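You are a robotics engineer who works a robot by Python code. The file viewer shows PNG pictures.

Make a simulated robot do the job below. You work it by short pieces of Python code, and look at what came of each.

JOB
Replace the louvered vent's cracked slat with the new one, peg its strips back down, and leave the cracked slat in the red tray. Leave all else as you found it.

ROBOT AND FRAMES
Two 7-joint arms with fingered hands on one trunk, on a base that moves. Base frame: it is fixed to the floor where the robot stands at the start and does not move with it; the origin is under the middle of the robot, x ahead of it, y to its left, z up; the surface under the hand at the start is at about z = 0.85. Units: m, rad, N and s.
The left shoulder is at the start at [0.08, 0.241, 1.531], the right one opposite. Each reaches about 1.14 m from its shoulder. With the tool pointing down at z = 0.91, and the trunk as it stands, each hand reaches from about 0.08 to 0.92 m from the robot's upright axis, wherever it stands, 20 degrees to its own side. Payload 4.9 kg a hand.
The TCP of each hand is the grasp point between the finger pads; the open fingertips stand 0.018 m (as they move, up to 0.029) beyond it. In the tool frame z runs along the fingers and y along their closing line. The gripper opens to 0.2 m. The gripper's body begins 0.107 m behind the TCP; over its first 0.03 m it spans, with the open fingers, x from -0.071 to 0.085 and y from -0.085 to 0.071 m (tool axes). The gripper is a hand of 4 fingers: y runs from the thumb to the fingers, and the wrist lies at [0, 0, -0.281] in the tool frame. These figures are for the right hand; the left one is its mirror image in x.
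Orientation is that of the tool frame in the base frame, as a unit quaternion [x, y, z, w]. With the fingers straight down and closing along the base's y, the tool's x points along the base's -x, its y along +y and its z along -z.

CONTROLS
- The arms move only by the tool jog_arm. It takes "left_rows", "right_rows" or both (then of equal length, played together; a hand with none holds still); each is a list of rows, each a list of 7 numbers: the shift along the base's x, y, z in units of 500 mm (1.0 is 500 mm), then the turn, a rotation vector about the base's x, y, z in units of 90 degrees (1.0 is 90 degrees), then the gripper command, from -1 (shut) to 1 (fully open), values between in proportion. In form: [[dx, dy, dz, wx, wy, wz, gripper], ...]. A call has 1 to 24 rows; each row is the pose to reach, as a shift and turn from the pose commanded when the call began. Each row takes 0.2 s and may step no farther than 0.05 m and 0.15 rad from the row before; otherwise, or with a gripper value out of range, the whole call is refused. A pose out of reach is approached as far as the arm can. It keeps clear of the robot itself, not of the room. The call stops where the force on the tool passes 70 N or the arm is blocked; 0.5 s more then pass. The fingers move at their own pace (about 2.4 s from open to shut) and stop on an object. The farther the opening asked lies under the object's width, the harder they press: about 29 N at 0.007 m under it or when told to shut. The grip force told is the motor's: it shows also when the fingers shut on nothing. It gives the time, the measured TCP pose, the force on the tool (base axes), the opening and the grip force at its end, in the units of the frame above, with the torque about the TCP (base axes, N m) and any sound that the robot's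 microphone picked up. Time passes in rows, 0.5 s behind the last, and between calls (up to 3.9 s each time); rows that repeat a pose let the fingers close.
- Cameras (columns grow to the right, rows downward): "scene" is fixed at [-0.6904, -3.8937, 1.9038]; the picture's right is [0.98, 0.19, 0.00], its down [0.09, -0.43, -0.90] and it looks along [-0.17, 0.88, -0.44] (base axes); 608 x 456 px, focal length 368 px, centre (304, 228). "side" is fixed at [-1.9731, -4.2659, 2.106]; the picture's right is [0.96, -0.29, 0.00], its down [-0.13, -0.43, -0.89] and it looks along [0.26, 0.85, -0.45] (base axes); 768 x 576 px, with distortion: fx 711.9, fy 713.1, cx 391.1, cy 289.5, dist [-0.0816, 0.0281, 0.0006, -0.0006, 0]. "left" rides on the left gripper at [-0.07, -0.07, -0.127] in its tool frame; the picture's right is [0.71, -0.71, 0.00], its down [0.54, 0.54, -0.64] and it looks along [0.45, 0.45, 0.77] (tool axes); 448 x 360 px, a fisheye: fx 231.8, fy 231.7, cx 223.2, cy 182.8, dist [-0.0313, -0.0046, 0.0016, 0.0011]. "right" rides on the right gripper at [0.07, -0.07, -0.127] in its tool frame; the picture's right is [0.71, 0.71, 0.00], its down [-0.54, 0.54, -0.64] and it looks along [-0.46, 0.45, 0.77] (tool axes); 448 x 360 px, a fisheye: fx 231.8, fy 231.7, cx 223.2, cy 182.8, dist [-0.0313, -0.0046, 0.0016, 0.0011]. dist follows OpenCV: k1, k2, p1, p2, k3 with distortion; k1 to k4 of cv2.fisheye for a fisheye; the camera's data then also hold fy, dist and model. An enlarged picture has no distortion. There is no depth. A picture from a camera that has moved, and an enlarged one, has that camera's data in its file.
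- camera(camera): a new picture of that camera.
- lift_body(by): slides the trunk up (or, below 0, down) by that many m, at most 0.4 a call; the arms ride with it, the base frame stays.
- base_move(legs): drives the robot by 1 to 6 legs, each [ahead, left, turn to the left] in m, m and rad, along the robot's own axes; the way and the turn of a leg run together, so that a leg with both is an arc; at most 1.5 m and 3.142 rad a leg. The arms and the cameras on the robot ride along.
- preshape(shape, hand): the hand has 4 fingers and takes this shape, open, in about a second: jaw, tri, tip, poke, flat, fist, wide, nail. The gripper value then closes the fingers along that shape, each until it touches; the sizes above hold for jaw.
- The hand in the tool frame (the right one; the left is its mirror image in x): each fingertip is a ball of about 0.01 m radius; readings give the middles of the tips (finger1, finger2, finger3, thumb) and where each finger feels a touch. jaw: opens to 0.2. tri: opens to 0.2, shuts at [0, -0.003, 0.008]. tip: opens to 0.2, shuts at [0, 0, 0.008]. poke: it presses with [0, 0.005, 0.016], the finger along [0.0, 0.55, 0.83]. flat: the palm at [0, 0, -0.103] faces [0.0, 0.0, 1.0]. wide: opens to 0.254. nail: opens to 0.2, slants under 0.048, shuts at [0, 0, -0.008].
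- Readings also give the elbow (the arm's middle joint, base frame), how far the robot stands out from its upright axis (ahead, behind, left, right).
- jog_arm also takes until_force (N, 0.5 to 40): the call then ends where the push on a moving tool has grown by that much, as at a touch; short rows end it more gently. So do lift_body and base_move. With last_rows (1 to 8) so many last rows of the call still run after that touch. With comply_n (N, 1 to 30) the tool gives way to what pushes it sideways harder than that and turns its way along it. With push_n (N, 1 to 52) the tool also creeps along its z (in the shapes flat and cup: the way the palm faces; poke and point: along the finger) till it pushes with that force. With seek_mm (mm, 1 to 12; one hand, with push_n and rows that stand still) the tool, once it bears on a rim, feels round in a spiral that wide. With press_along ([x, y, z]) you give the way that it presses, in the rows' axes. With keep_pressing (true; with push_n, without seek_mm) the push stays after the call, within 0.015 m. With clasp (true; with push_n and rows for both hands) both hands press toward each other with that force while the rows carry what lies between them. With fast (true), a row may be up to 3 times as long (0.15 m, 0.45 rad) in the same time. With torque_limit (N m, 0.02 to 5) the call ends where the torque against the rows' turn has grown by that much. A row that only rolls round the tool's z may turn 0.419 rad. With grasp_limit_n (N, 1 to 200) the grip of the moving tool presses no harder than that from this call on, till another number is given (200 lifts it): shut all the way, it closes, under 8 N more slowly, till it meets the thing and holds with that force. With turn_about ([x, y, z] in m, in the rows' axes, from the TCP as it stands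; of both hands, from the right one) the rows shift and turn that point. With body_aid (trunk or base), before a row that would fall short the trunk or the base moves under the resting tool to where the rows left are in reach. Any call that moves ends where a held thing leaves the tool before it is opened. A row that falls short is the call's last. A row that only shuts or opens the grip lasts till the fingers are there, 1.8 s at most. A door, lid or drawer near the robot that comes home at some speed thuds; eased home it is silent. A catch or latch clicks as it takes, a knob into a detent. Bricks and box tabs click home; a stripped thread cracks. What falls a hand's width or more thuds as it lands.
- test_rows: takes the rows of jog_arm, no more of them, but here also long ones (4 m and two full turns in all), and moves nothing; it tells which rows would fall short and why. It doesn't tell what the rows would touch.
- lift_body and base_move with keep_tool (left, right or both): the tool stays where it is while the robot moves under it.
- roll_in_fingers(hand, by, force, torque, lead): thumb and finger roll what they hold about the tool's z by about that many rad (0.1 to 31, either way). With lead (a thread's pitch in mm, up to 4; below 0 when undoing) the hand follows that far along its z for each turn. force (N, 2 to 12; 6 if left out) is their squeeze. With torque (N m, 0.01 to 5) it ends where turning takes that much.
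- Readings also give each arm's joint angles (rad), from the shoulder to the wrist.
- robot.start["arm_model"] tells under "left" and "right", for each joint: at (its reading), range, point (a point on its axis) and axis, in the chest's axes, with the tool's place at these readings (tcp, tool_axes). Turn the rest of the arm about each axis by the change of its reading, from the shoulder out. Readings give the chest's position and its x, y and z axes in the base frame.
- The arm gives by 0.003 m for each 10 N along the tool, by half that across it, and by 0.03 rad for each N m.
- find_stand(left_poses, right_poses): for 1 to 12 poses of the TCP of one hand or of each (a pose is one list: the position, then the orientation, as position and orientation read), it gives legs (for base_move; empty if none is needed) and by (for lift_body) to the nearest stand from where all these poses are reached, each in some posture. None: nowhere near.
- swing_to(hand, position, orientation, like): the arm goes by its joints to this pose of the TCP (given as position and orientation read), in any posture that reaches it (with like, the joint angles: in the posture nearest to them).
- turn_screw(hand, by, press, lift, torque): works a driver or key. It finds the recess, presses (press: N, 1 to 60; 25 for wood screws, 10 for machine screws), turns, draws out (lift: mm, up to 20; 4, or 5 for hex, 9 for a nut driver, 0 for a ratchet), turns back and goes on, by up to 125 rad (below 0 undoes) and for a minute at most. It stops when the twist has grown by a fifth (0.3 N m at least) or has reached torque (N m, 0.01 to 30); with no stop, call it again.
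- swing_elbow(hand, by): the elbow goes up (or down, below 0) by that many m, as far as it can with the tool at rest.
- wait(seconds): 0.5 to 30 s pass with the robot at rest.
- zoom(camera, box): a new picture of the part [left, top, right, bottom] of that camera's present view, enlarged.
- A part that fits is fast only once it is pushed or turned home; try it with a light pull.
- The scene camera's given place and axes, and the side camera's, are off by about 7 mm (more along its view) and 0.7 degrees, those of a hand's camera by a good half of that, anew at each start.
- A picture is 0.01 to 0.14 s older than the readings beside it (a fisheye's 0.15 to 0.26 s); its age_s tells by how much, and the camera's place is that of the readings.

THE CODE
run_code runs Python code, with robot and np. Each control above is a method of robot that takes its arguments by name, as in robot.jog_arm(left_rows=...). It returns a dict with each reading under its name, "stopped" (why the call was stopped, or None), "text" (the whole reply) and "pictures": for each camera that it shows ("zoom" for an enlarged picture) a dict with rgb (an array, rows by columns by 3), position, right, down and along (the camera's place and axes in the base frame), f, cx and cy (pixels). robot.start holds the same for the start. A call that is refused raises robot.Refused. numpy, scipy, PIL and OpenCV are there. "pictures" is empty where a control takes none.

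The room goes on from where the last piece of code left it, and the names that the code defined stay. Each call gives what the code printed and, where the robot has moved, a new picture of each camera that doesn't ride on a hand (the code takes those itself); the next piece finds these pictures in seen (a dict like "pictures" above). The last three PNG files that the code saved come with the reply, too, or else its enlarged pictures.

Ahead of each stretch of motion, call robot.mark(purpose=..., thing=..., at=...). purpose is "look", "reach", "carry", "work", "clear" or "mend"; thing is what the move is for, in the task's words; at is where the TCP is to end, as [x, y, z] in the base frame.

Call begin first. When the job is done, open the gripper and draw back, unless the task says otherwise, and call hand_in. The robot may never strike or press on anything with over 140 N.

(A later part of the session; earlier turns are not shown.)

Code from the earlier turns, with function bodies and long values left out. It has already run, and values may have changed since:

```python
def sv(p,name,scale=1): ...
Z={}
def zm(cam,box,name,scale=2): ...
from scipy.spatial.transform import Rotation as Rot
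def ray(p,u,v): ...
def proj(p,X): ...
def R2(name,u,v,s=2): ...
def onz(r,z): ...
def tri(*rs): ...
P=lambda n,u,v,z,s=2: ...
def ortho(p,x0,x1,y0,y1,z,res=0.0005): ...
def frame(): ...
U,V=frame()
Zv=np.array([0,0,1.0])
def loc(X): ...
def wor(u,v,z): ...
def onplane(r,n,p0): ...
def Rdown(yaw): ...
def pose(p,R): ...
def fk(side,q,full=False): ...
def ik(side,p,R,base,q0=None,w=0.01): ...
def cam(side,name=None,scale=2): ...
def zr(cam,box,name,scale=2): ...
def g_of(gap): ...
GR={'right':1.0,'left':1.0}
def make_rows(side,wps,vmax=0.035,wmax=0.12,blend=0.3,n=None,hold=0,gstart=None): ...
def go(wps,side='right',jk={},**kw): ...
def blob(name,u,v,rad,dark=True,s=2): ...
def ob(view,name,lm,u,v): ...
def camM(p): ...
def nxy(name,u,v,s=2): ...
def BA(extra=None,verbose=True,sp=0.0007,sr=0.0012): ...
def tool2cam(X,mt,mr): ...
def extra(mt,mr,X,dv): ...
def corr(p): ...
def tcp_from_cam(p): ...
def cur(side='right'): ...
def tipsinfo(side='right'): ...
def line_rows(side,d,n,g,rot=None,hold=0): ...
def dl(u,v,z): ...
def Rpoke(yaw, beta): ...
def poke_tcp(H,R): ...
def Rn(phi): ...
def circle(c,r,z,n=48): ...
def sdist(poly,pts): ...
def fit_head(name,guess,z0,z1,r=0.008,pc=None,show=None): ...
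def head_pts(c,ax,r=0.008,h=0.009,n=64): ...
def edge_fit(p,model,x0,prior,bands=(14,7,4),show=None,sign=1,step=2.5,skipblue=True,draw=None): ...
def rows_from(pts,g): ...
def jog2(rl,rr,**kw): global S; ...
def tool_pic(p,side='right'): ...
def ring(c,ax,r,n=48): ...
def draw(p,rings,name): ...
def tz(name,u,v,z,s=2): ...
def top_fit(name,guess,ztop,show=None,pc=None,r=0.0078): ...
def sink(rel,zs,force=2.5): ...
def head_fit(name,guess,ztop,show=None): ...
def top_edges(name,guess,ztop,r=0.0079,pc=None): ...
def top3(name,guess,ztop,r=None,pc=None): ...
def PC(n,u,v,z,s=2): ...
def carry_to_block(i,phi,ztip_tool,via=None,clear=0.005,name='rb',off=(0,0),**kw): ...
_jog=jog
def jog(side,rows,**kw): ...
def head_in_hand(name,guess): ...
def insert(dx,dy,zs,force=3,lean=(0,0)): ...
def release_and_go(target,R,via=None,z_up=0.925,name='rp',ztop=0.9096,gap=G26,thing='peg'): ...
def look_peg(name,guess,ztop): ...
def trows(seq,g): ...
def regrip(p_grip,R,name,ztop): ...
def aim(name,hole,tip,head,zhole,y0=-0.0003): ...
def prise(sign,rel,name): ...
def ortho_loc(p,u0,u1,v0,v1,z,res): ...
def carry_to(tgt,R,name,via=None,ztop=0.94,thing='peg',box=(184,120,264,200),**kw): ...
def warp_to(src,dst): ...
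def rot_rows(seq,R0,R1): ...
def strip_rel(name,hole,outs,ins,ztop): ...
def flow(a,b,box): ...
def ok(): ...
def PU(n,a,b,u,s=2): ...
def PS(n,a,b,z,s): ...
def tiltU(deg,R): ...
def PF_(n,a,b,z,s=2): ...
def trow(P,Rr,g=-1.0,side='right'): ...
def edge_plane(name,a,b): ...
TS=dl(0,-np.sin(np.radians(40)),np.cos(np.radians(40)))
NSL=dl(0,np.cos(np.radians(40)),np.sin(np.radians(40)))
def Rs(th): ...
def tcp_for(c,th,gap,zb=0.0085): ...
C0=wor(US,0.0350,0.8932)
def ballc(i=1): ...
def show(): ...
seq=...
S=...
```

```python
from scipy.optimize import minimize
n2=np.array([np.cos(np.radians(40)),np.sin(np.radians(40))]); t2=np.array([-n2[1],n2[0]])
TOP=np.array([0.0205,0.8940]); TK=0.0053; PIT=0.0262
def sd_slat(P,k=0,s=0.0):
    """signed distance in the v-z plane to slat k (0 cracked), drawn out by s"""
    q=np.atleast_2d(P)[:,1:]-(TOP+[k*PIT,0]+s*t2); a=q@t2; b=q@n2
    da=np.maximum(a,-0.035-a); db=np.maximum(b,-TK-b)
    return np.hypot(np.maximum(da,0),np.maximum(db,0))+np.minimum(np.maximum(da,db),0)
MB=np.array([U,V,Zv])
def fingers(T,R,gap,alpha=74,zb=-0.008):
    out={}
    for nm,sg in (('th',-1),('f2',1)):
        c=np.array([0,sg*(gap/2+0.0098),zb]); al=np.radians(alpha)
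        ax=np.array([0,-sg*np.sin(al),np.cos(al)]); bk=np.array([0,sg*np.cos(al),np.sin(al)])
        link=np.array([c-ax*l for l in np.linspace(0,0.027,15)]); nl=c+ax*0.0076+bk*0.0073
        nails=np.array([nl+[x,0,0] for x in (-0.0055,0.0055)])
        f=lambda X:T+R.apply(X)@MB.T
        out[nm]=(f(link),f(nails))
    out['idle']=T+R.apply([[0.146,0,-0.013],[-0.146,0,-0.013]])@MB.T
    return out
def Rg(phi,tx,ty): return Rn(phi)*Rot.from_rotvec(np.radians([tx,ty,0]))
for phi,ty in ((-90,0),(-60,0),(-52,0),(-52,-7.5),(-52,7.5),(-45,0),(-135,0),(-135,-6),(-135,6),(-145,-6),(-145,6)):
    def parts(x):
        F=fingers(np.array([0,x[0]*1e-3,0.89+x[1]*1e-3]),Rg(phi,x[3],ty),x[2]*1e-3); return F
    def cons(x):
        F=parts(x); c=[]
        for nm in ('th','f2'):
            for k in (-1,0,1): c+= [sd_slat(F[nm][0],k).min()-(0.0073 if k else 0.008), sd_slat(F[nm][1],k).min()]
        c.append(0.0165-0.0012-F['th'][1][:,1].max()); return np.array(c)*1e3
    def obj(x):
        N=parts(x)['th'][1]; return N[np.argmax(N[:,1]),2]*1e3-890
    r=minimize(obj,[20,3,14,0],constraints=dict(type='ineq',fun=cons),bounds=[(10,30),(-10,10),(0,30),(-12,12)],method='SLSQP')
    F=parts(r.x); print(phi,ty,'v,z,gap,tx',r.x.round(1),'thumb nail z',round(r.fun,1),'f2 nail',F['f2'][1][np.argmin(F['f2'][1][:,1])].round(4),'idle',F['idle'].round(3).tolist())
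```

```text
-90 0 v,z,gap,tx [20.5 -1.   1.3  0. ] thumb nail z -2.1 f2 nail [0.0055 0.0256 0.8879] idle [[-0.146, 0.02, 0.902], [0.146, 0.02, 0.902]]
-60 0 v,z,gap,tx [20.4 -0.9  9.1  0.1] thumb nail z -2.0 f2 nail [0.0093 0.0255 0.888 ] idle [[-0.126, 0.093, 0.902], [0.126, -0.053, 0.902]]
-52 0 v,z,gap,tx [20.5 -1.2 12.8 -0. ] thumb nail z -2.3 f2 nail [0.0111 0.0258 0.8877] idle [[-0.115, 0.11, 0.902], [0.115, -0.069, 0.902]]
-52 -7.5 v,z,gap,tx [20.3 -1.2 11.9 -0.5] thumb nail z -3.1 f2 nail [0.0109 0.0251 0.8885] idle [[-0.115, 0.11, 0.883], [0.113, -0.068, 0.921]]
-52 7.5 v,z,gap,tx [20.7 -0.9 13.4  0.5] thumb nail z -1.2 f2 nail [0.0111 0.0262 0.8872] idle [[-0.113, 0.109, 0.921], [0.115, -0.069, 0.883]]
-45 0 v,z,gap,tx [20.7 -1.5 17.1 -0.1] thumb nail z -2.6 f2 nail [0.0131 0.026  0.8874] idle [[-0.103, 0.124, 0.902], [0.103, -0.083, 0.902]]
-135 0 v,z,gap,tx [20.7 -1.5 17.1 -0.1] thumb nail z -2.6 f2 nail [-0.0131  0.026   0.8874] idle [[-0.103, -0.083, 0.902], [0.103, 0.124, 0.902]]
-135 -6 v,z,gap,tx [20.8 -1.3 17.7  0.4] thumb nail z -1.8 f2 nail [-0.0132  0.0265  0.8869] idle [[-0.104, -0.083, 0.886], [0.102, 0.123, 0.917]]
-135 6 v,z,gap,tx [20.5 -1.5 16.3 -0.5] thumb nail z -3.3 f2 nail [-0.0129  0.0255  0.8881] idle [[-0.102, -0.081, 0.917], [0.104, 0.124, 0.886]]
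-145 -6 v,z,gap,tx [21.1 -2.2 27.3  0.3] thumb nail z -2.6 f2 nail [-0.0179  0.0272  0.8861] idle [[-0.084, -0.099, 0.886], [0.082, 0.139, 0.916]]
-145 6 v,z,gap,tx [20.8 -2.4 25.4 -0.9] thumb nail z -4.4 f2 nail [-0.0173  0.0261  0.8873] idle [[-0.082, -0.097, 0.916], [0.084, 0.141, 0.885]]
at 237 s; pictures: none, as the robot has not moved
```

```python
def alpha_tip(gap): return float(np.interp(gap/2+0.01,[0.0125,0.03,0.0437,0.11],[60,50,40,-12]))
for phi in (-60,-50,-45,-40,-35,-30,-25):
  for ty0 in (0,-5,-10):
    def parts(x): return fingers(np.array([0,x[0]*1e-3,0.89+x[1]*1e-3]),Rg(phi,x[3],ty0),x[2]*1e-3,alpha_tip(x[2]*1e-3),0.008)
    def dep(P): return -((P[1:]-TOP)@t2)
    def cons(x):
        F=parts(x); c=[]
        for nm in ('th','f2'):
            for k in (-1,0,1): c+= [sd_slat(F[nm][0],k).min()-0.007, sd_slat(F[nm][1],k).min()+0.0003]
        c+=[-(F['th'][0][0][1:]-TOP)@n2-TK, (F['f2'][0][0][1:]-TOP)@n2, 0.0080-(F['f2'][0][0][1:]-TOP)@n2, dep(F['f2'][0][0])-0.003]
        return np.array(c)*1e3
    best=None
    for g0 in (8,20,32):
        r=minimize(lambda x:-dep(parts(x)['th'][0][0])*1e3,[21,10,g0,0],constraints=dict(type='ineq',fun=cons),bounds=[(5,35),(-10,25),(0,70),(-25,25)],method='SLSQP')
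        if cons(r.x).min()>-0.05 and (best is None or r.fun<best.fun): best=r
    if best is None: print(phi,ty0,'none'); continue
    F=parts(best.x); print(phi,ty0,'v,z,gap,tx',best.x.round(1),'d1',round(-best.fun,1),'d2',round(dep(F['f2'][0][0])*1e3,1),'du',round((F['f2'][0][0][0]-F['th'][0][0][0])*1e3),'idle',F['idle'].round(3).tolist())
```

```text
-60 0 none
-60 -5 none
-60 -10 v,z,gap,tx [ 13.6  -3.1  24.8 -25. ] d1 3.6 d2 12.3 du 19 idle [[-0.126, 0.087, 0.874], [0.117, -0.067, 0.923]]
-50 0 v,z,gap,tx [ 14.7  -4.4  29.7 -25. ] d1 6.9 d2 12.9 du 29 idle [[-0.115, 0.104, 0.897], [0.108, -0.083, 0.897]]
-50 -5 v,z,gap,tx [ 14.9  -4.   29.4 -25. ] d1 6.2 d2 12.6 du 28 idle [[-0.114, 0.107, 0.885], [0.105, -0.084, 0.91]]
-50 -10 none
-45 0 none
-45 -5 none
-45 -10 v,z,gap,tx [ 15.8  -4.   31.9 -25. ] d1 6.8 d2 12.3 du 32 idle [[-0.103, 0.119, 0.873], [0.092, -0.092, 0.922]]
-40 0 none
-40 -5 none
-40 -10 none
-35 0 none
-35 -5 none
-35 -10 none
-30 0 none
-30 -5 none
-30 -10 none
-25 0 none
-25 -5 none
-25 -10 none
at 237 s; pictures: none, as the robot has not moved
```

```python
rng=np.random.default_rng(0)
for phi in (-70,-60,-50,-40,-30,-20):
  for ty0 in (0,-6,6):
    def parts(x): return fingers(np.array([0,x[0]*1e-3,0.89+x[1]*1e-3]),Rg(phi,x[3],ty0),x[2]*1e-3,alpha_tip(x[2]*1e-3),0.008)
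    def cons(x):
        F=parts(x); c=[]
        for nm in ('th','f2'):
            for k in (-2,-1,0,1): c+= [sd_slat(F[nm][0],k).min()-0.0068, sd_slat(F[nm][1],k).min()+0.0003]
        c+=[-(F['th'][0][0][1:]-TOP)@n2-TK, 0.0075-sd_slat(F['th'][0][:1],0)[0], (F['f2'][0][0][1:]-TOP)@n2, 0.0075-(F['f2'][0][0][1:]-TOP)@n2, dep(F['f2'][0][0])-0.003]
        return np.array(c)*1e3
    best=None
    g00=20/np.sin(np.radians(-phi))-19.6
    for k in range(6):
        r=minimize(lambda x:-dep(parts(x)['th'][0][0])*1e3,[21+rng.normal()*2,10+rng.normal()*2,max(1,g00+rng.normal()*3),rng.normal()*6],constraints=dict(type='ineq',fun=cons),bounds=[(5,35),(-10,25),(0,70),(-25,25)],method='SLSQP')
        if cons(r.x).min()>-0.05 and (best is None or r.fun<best.fun): best=r
    if best is None: print(phi,ty0,'none'); continue
    F=parts(best.x); print(phi,ty0,'v,z,gap,tx',best.x.round(1),'d1',round(-best.fun,1),'d2',round(dep(F['f2'][0][0])*1e3,1),'du',round((F['f2'][0][0][0]-F['th'][0][0][0])*1e3),'idle',F['idle'].round(3).tolist())
```

```text
-70 0 none
-70 -6 none
-70 6 none
-60 0 none
-60 -6 none
-60 6 none
-50 0 none
-50 -6 none
-50 6 none
-40 0 none
-40 -6 none
-40 6 none
-30 0 none
-30 -6 none
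-30 6 none
-20 0 none
-20 -6 none
-20 6 none
at 237 s; pictures: none, as the robot has not moved
```

```python
from scipy.optimize import differential_evolution
def parts(x): return fingers(np.array([0,x[0]*1e-3,0.89+x[1]*1e-3]),Rg(x[4],x[3],x[5]),x[2]*1e-3,alpha_tip(x[2]*1e-3),0.008)
def cons(x):
    F=parts(x); c=[]
    for nm in ('th','f2'):
        for k in (-2,-1,0,1): c+= [sd_slat(F[nm][0],k).min()-0.0068, sd_slat(F[nm][1],k).min()+0.0003]
    c+=[-(F['th'][0][0][1:]-TOP)@n2-TK, 0.0078-sd_slat(F['th'][0],0).min(), (F['f2'][0][0][1:]-TOP)@n2, 0.0078-(F['f2'][0][0][1:]-TOP)@n2, dep(F['f2'][0][0])-0.003]
    return np.array(c)*1e3
for lo,hi,tyb in ((-90,-40,8),(-40,-10,8),(-90,-10,25)):
    r=differential_evolution(lambda x:-dep(parts(x)['th'][0][0])*1e3+15*np.maximum(-cons(x),0).sum(),[(5,35),(-5,25),(0,70),(-25,25),(lo,hi),(-tyb,tyb)],seed=1,maxiter=60,popsize=12,tol=1e-3,polish=False)
    F=parts(r.x); print('v,z,gap,tx,phi,ty',r.x.round(1),'viol',round(cons(r.x).min(),2),'d1',round(dep(F['th'][0][0])*1e3,1),'d2',round(dep(F['f2'][0][0])*1e3,1),'du',round((F['f2'][0][0][0]-F['th'][0][0][0])*1e3),'idle',F['idle'].round(3).tolist())
```

```text
v,z,gap,tx,phi,ty [ 22.7  11.9  10.6   7.4 -40.1  -7.5] viol -0.12 d1 -7.1 d2 8.1 du 23 idle [[-0.094, 0.135, 0.896], [0.094, -0.085, 0.934]]
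v,z,gap,tx,phi,ty [ 22.7  11.4  15.5   6.2 -34.5  -7.7] viol -0.14 d1 -6.8 d2 8.6 du 29 idle [[-0.083, 0.144, 0.895], [0.083, -0.094, 0.934]]
v,z,gap,tx,phi,ty [ 22.8  11.4  33.    1.1 -21.8 -19.4] viol -0.05 d1 -6.7 d2 6.5 du 49 idle [[-0.053, 0.155, 0.865], [0.05, -0.101, 0.962]]
at 237 s; pictures: none, as the robot has not moved
```

```python
RG=Rg(-58,0,-7); PG=wor(-0.002,0.0203,0.8888); GG=g_of(0.0105)
robot.mark(purpose='reach',thing='cracked slat',at=list(PG))
_jog('right',rows_from([NSL*0.008,NSL*0.018+TS*0.002,NSL*0.022+Zv*0.014],1.0))
S=robot.preshape(shape='nail',hand='right'); GR['right']=1.0
p,R=cur()
rows=make_rows('right',[(wor(-0.002,0.0,0.945),Rg(-64,0,-5),GG),(PG+Zv*0.035,RG,GG),(PG+Zv*0.016,RG,GG)],n=13,hold=2)
print(robot.test_rows(right_rows=rows)['text'][:30])
jog('right',rows,grasp_limit_n=12); tipsinfo()
zm('right',[184,120,264,200],'r91'); zm('side',[570,120,598,141],'s91',1.5)
```

```text
t 238.4 | stop None | cmd [ 0.0007 -0.0749  0.9362] read [ 0.0008 -0.0762  0.9364] avg [ 0.0009 -0.0761  0.937 ] zax [ 0.002 -0.087] yaw -0.02 F [-0.   0.3  0.4] gap 0.1954 gf 0.1
every row is in reach
right fi
t 242.7 | stop None | cmd [-0.002   0.0203  0.9048] read [-0.0003  0.02    0.9048] avg [-0.0006  0.0198  0.9052] zax [ 0.103 -0.059] yaw -31.55 F [-0.  -0.1 -1. ] gap 0.0146 gf 1.7
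  tips [[0.1459, -0.0002, -0.0126], [0.0003, 0.0143, -0.0084], [-0.1418, 0.0003, -0.0094], [0.0001, -0.0196, -0.0073]] {'left_mean force': [-0.07, -0.24, -0.15], 'right_mean force': [0.31, 0.45, 0.02]}
at 243 s; pictures: scene, side, r91.png, s91.png
```

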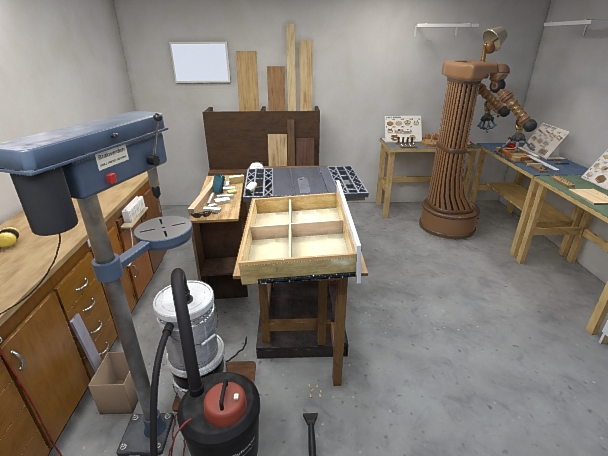

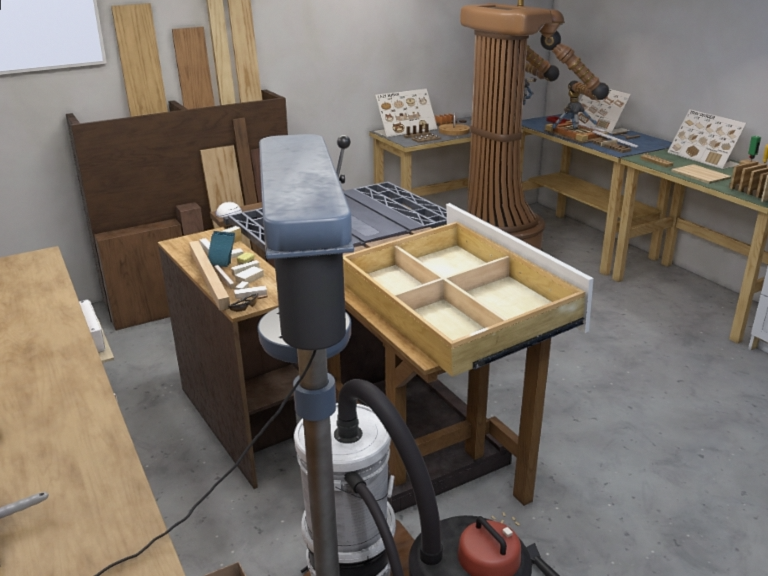

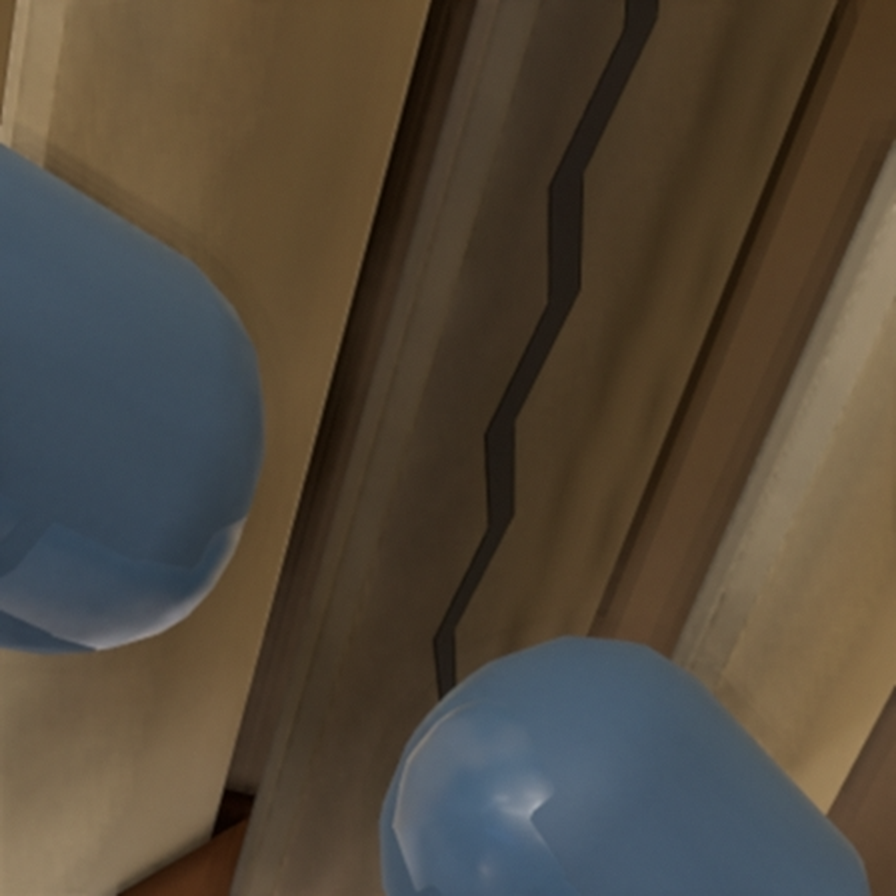

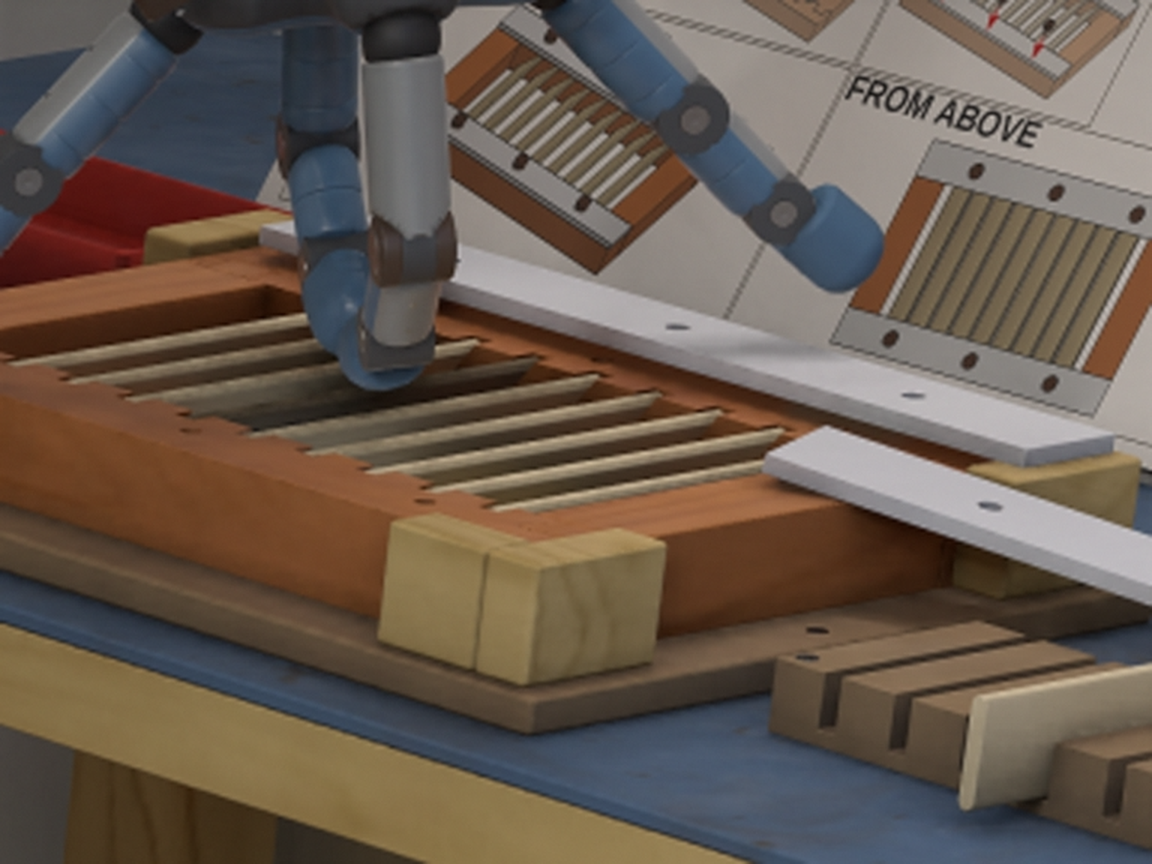

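```python
tc=tcp_from_cam(Z['r91'])[0]; print(loc(tc))
for nm,q,z in (('-v edge',(420,190),0.8915),('-v edge',(290,670),0.8915),('ridge',(455,165),0.894),('ridge',(325,610),0.894),('face',(470,215),0.894),('B -v edge',(780,400),0.8915)): print(nm,PC('r91',*q,z)-loc(tc),PC('r91',*q,z))
```

```text
[-0.0008  0.0197  0.9056]
-v edge [-0.0231 -0.0034 -0.0141] [-0.024   0.0163  0.8915]
-v edge [ 0.02   -0.0032 -0.0141] [0.0192 0.0164 0.8915]
ridge [-0.0271 -0.0019 -0.0116] [-0.0279  0.0177  0.894 ]
ridge [ 0.011  -0.0022 -0.0116] [0.0101 0.0175 0.894 ]
face [-0.0239 -0.0002 -0.0116] [-0.0248  0.0194  0.894 ]
B -v edge [-0.0141  0.0229 -0.0141] [-0.015   0.0425  0.8915]
at 243 s; pictures: none, as the robot has not moved
```

```python
d0=dl(-0.001,0.0005,0)
_jog('right',rows_from([d0*0.5+Zv*-0.004,d0+Zv*-0.009,d0+Zv*-0.014,d0+Zv*-0.017,d0+Zv*-0.0178,d0+Zv*-0.0178],GG)); show()
zm('right',[184,120,264,200],'r92')
```

```text
t 244.4 | stop None | cmd [-0.0022  0.0205  0.8872] read [-0.002   0.0207  0.8919] avg [-0.0023  0.0201  0.892 ] zax [ 0.103 -0.059] yaw -31.55 F [-0.9 -0.4 11.9] gap 0.0115 gf 0.0
  tips [[0.1435, -0.001, -0.0106], [0.0003, 0.0143, -0.0084], [-0.1459, 0.0009, -0.0134], [0.0003, -0.0132, -0.0105]] {'right_touch': [None, None, None, [0.006, -0.0049, -0.0017]]}
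   f2 centre [0.0041 0.0329 0.9003] a,n mm 6.8 3.0 thumb [-0.0105  0.0096  0.9023] Fn,Ft 7.3 9.4 touch [None, None, None, array([-0.0101,  0.0191,  0.8929])]
at 244 s; pictures: scene, side, r92.png
```

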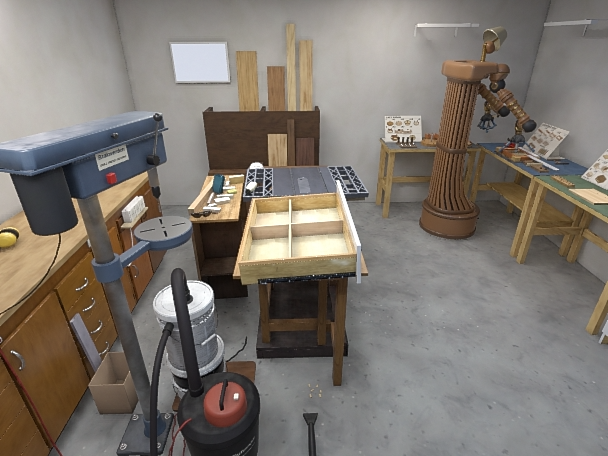

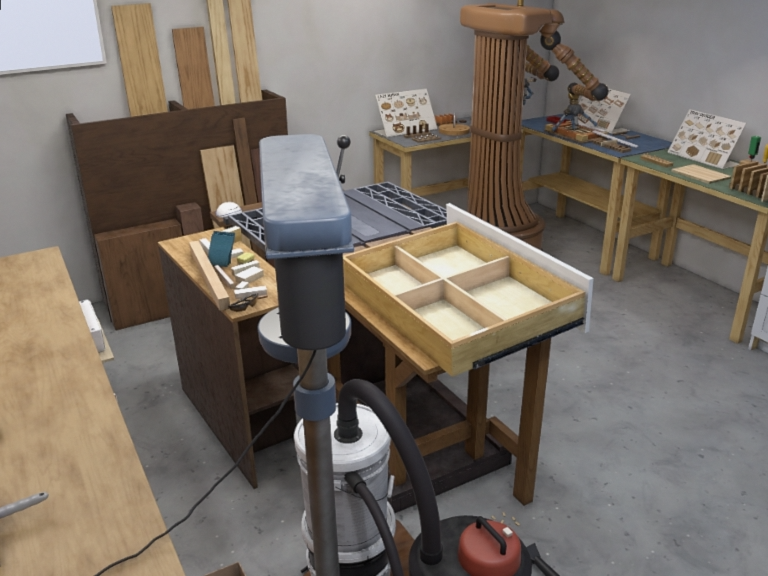

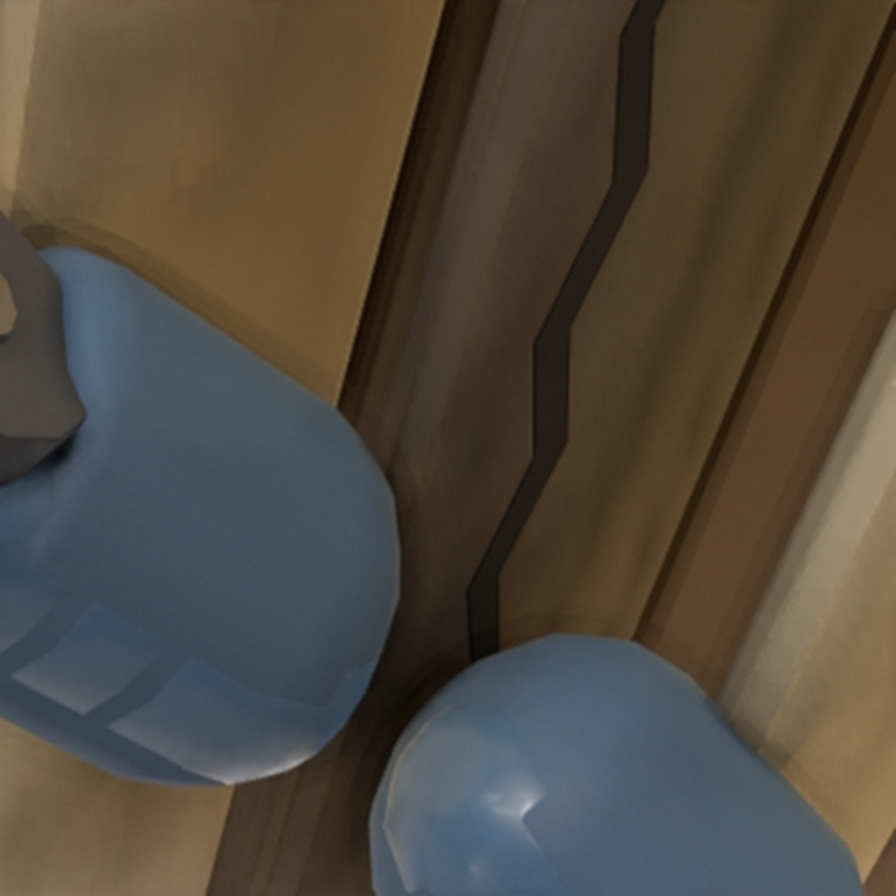

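```python
def fingers(T,R,gap,alpha=74,zb=-0.008):
    out={}
    for nm,sg in (('th',-1),('f2',1)):
        c=np.array([0,sg*(gap/2+0.0098),zb]); al=np.radians(alpha)
        ax=np.array([0,-sg*np.sin(al),np.cos(al)]); bk=np.array([0,sg*np.cos(al),np.sin(al)])
        link=np.array([c-ax*l for l in np.linspace(0,0.027,15)]); nl=c+ax*0.0096+bk*0.0070
        nails=np.array([nl+[x,0,0] for x in (-0.0058,0.0058)])
        f=lambda X:T+R.apply(X)@MB.T
        out[nm]=(f(link),f(nails))
    out['idle']=T+R.apply([[0.146,0,-0.013],[-0.146,0,-0.013]])@MB.T
    return out
for phi,ty in ((-90,0),(-70,-7),(-58,-7),(-58,-10),(-52,-10)):
    def parts(x): return fingers(np.array([0,x[0]*1e-3,0.89+x[1]*1e-3]),Rg(phi,x[3],ty),x[2]*1e-3)
    def cons(x):
        F=parts(x); c=[]
        for nm in ('th','f2'):
            for k in (-1,0,1): c+= [sd_slat(F[nm][0],k).min()-(0.0073 if k else 0.008), sd_slat(F[nm][1],k).min()]
        c.append(0.0165-0.0015-F['th'][1][:,1].max()); return np.array(c)*1e3
    def obj(x):
        N=parts(x)['th'][1]; return N[np.argmax(N[:,1]),2]*1e3-890
    r=minimize(obj,[20,3,18,0],constraints=dict(type='ineq',fun=cons),bounds=[(10,30),(-10,10),(0,30),(-12,12)],method='SLSQP')
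    F=parts(r.x); print(phi,ty,'v,z,gap,tx',r.x.round(1),'thumb nail z',round(r.fun,1),'f2 nail',F['f2'][1][np.argmin(F['f2'][1][:,1])].round(4),'idle',F['idle'].round(3).tolist())
```

```text
-90 0 v,z,gap,tx [20.2 -0.4  5.3  0.3] thumb nail z -1.7 f2 nail [-0.0058  0.0253  0.8882] idle [[-0.146, 0.02, 0.903], [0.146, 0.02, 0.903]]
-70 -7 v,z,gap,tx [19.8 -0.1  9.3  0.1] thumb nail z -2.2 f2 nail [0.008  0.0245 0.8892] idle [[-0.138, 0.07, 0.885], [0.135, -0.029, 0.921]]
-58 -7 v,z,gap,tx [19.9 -0.3 13.6 -0.1] thumb nail z -2.4 f2 nail [0.01   0.0247 0.889 ] idle [[-0.124, 0.098, 0.885], [0.122, -0.056, 0.92]]
-58 -10 v,z,gap,tx [19.8 -0.3 13.2 -0.2] thumb nail z -2.7 f2 nail [0.0099 0.0244 0.8894] idle [[-0.124, 0.097, 0.877], [0.12, -0.055, 0.928]]
-52 -10 v,z,gap,tx [19.9 -0.5 16.  -0.4] thumb nail z -2.9 f2 nail [0.0111 0.0245 0.8892] idle [[-0.115, 0.11, 0.877], [0.111, -0.067, 0.928]]
at 244 s; pictures: none, as the robot has not moved
```

```python
GG=g_of(0.0158); d0=dl(0,-0.0009,0)
_jog('right',rows_from([Zv*0.005,d0+Zv*0.009,d0+Zv*0.009,d0+Zv*0.006,d0+Zv*0.003,d0+Zv*0.0008,d0+Zv*0.0008],GG)); show()
zm('right',[184,120,264,200],'r93')
```

```text
t 246.0 | stop None | cmd [-0.0022  0.0196  0.888 ] read [-0.0024  0.0204  0.8915] avg [-0.0028  0.0194  0.8921] zax [ 0.102 -0.061] yaw -31.56 F [-0.8  0.2  8.2] gap 0.0165 gf 0.1
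  tips [[0.1399, 0.0, -0.0081], [-0.0002, 0.0167, -0.009], [-0.1459, 0.0009, -0.0134], [0.0, -0.0168, -0.0088]] {'right_touch': [None, [0.0018, 0.0291, -0.0031], None, [0.0002, -0.0299, -0.0024]]}
   f2 centre [0.0051 0.0341 0.9011] a,n mm 6.6 4.4 thumb [-0.0125  0.0056  0.9008] Fn,Ft 5.4 6.2 touch [None, array([0.0105, 0.0453, 0.895 ]), None, array([-0.0189, -0.0058,  0.8944])]
at 246 s; pictures: scene, side, r93.png
```

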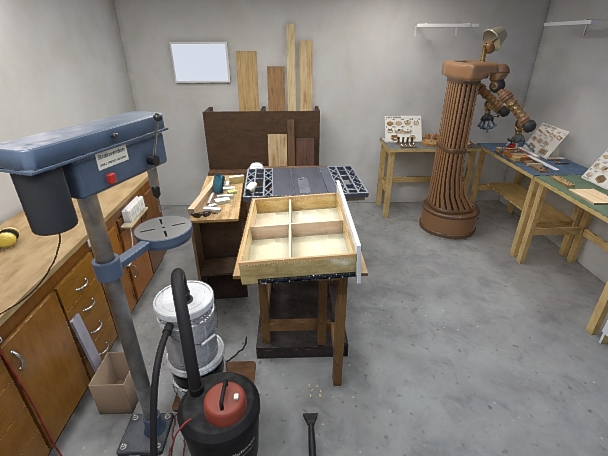

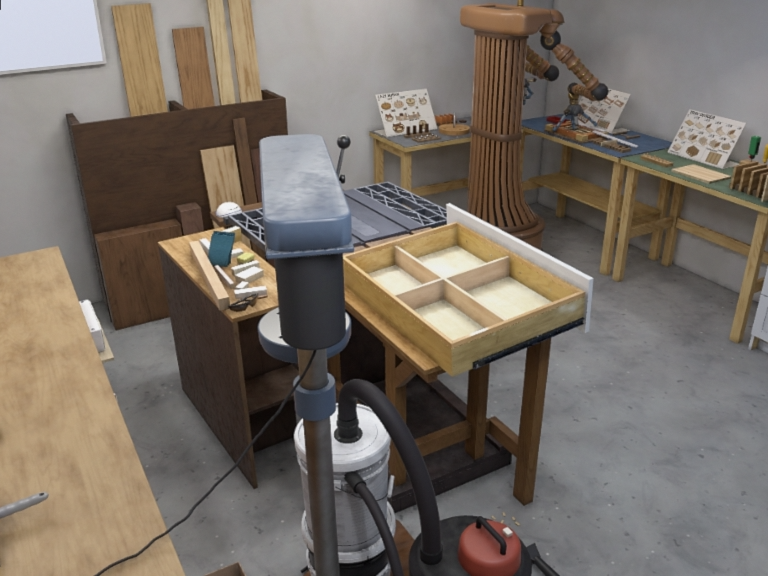

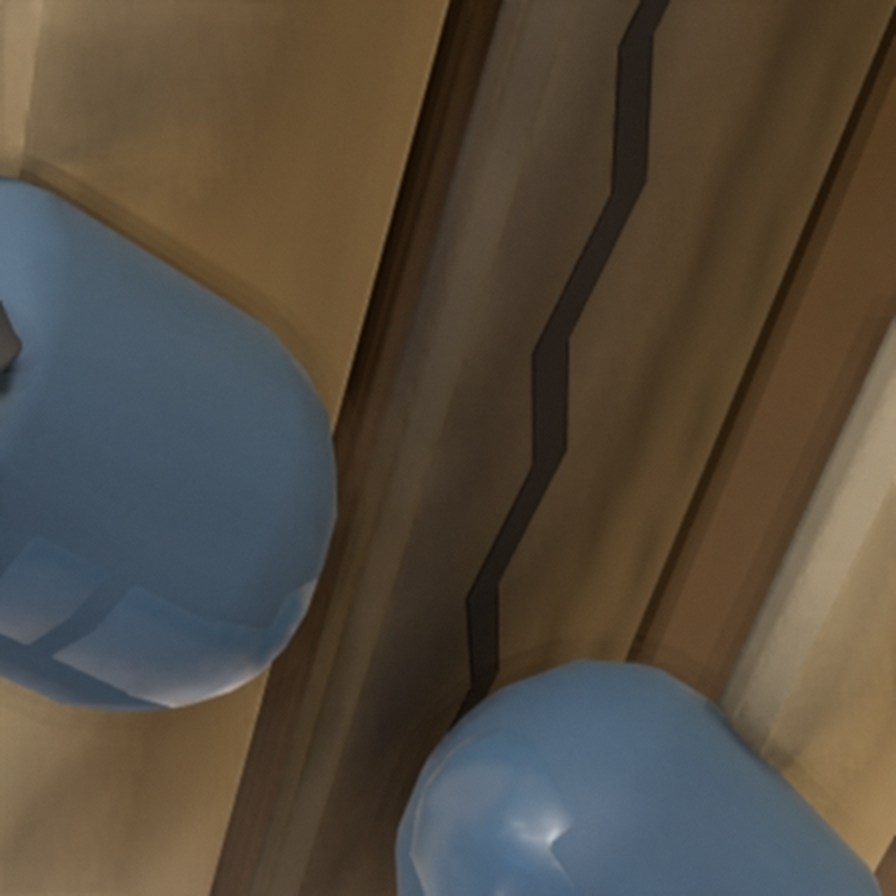

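```python
robot.mark(purpose='work',thing='cracked slat',at=list(PG+TS*0.014))
_jog('right',rows_from([Zv*-0.0003]*3,-1.0),grasp_limit_n=14); show()
zm('right',[184,120,264,200],'r94'); zm('side',[570,120,598,141],'s94',1.5)
```

```text
t 247.5 | stop None | cmd [-0.0022  0.0196  0.8877] read [-0.0029  0.0181  0.8895] avg [-0.0034  0.0182  0.8899] zax [ 0.111 -0.065] yaw -31.44 F [-1.7 -0.8  5.6] gap 0.005 gf 11.5
  tips [[0.1368, -0.0001, -0.0048], [0.0002, 0.0074, -0.0129], [-0.1371, 0.0011, -0.0063], [0.0004, -0.0112, -0.0093]] {'left_mean force': [-0.06, 0.28, 0.16], 'right_mean force': [-0.28, 1.04, 6.31], 'right_touch': [[0.1166, 0.003, -0.0206], [0.0031, -0.002, -0.006], [-0.1355, 0.0015, 0.002], [0.0035, -0.007, -0.0009]]}
   f2 centre [-0.0012  0.0255  0.9027] a,n mm 13.4 -1.2 thumb [-0.0107  0.0095  0.899 ] Fn,Ft 3.0 4.8 touch [array([-0.1028,  0.0825,  0.8953]), array([-0.0078,  0.0185,  0.8954]), array([ 0.1122, -0.0508,  0.9054]), array([-0.0101,  0.0141,  0.8903])]
at 248 s; pictures: scene, side, r94.png, s94.png
```

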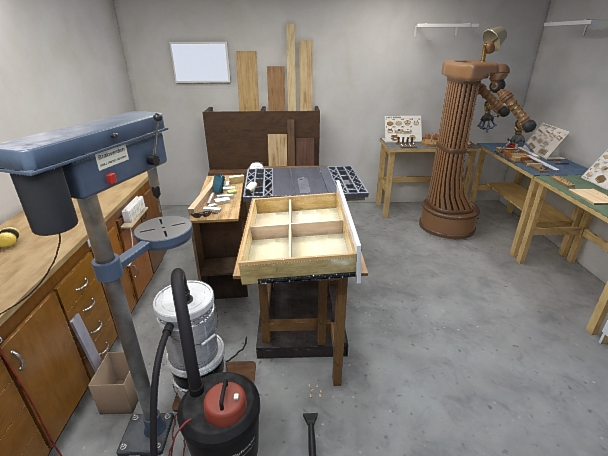

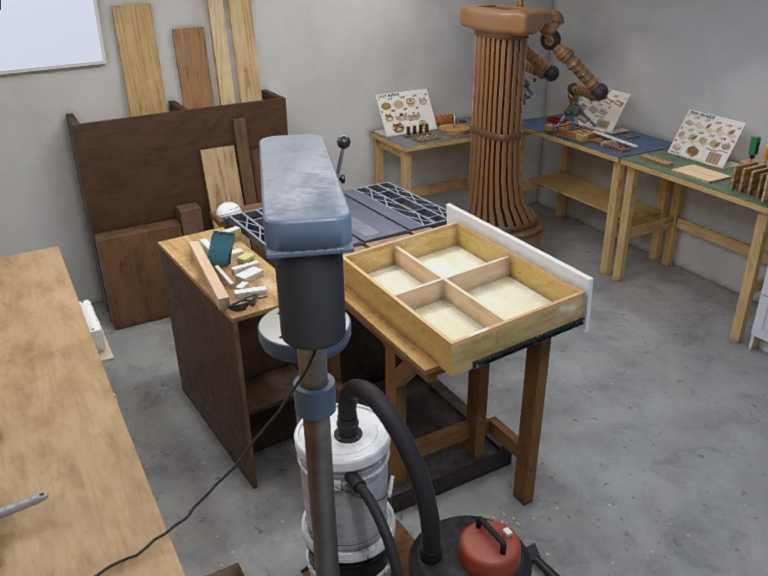

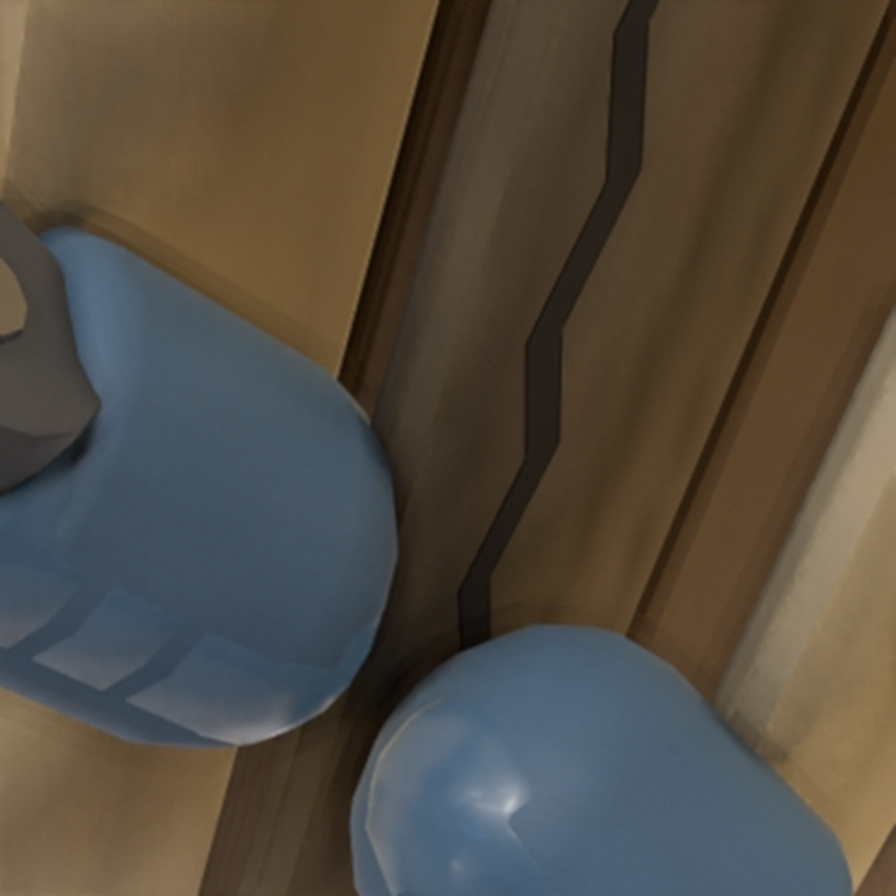

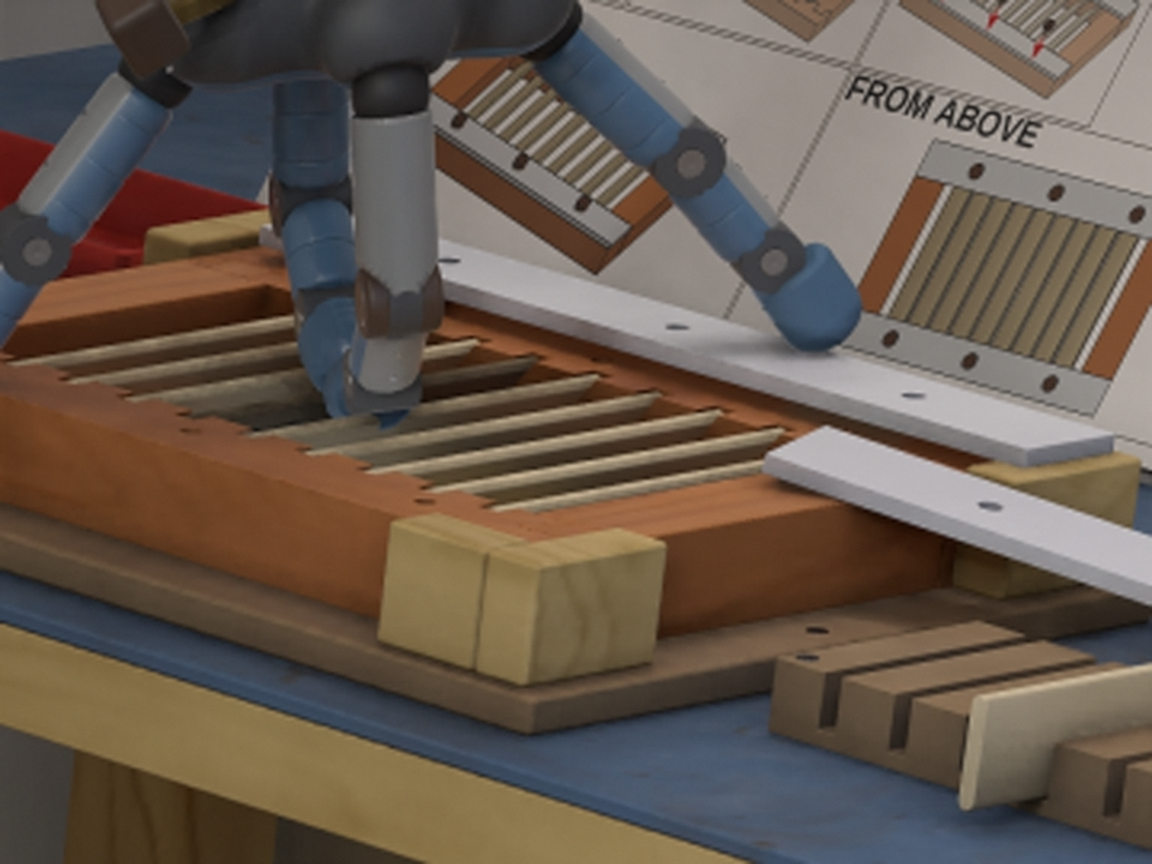

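```python
robot.mark(purpose='mend',thing='cracked slat',at=list(wor(0.004,0.019,0.8895)))
G6=g_of(0.0058); G14=g_of(0.014)
p,R=cur(); t1=wor(0.004,0.0190,0.903); d=t1-p
rows=rot_rows([(Zv*0.001,0,G14),(Zv*0.008,0.05,G14),(d*0.3+Zv*0.012,0.25,G14),(d*0.6+Zv*0.008,0.48,G14),(d*0.85+Zv*0.004,0.72,G6),(d,0.92,G6),(d,1,G6),(d,1,G6),(d,1,G6)],R,Rn(-90))
_jog('right',rows,grasp_limit_n=5); show()
zm('right',[184,120,264,200],'r95')
tc=tcp_from_cam(Z['r95'])[0]; print(loc(tc))
```

```text
t 249.8 | stop None | cmd [0.004 0.019 0.903] read [0.005  0.0195 0.9025] avg [0.0036 0.0193 0.9024] zax [-0.006  0.003] yaw 0.1 F [0.5 0.1 0.4] gap 0.0066 gf 0.0
  tips [[0.1425, -0.0001, -0.0095], [0.0005, 0.0115, -0.0092], [-0.1409, 0.0004, -0.0093], [0.0003, -0.0113, -0.0082]] {'left_mean force': [0.0, -0.29, -0.11], 'right_mean force': [-0.23, -0.13, -0.17]}
   f2 centre [0.0031 0.0308 0.9117] a,n mm 16.8 8.7 thumb [0.0034 0.008  0.9106] Fn,Ft 0.3 0.3 touch []
[0.0022 0.0192 0.9024]
at 250 s; pictures: scene, side, r95.png
```

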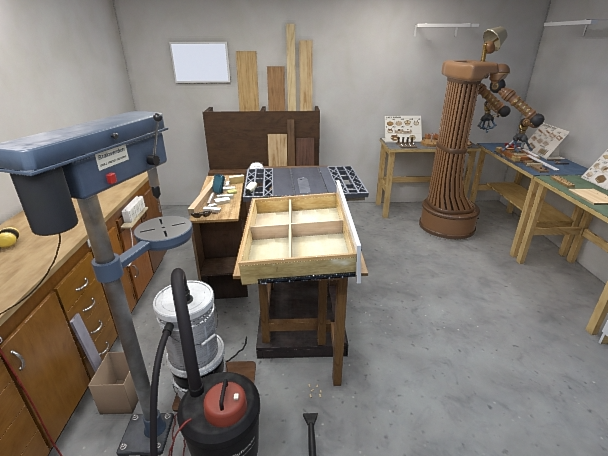

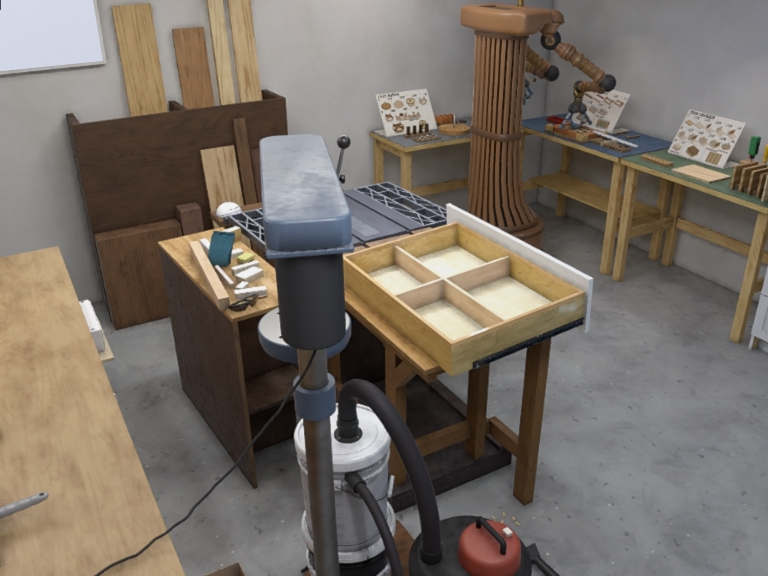

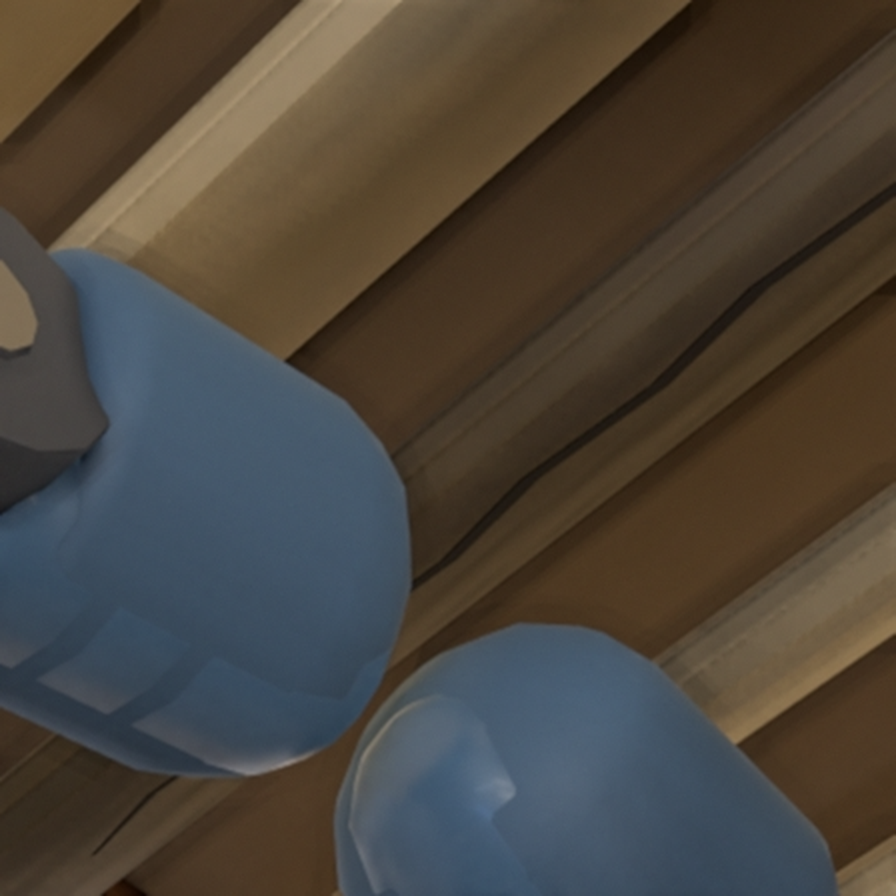

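```python
G9=g_of(0.0092)
_jog('right',rows_from([Zv*-0.002,Zv*-0.006,Zv*-0.010,Zv*-0.0125,Zv*-0.0135,Zv*-0.0135,Zv*-0.0135],G9)); show()
zm('right',[184,120,264,200],'r96')
```

```text
t 251.4 | stop None | cmd [0.004  0.019  0.8895] read [0.0042 0.0182 0.8909] avg [0.0037 0.0188 0.8914] zax [-0.006  0.001] yaw 0.1 F [ 0.  -0.7  5.1] gap 0.0096 gf 0.0
  tips [[0.146, 0.0001, -0.0139], [0.0001, 0.0147, -0.0085], [-0.145, -0.0006, -0.0128], [0.0004, -0.0139, -0.0081]] {'left_mean force': [0.33, 0.18, 0.01], 'right_mean force': [-0.43, -0.75, 4.97], 'right_touch': [None, [0.0004, 0.0265, -0.0017], None, [0.0002, -0.0257, -0.0017]]}
   f2 centre [0.0036 0.0335 0.8999] a,n mm 6.1 3.2 thumb [0.0033 0.0049 0.8995] Fn,Ft 2.7 4.4 touch [None, array([0.0032, 0.0453, 0.8931]), None, array([ 0.0035, -0.0069,  0.8931])]
at 251 s; pictures: scene, side, r96.png
```

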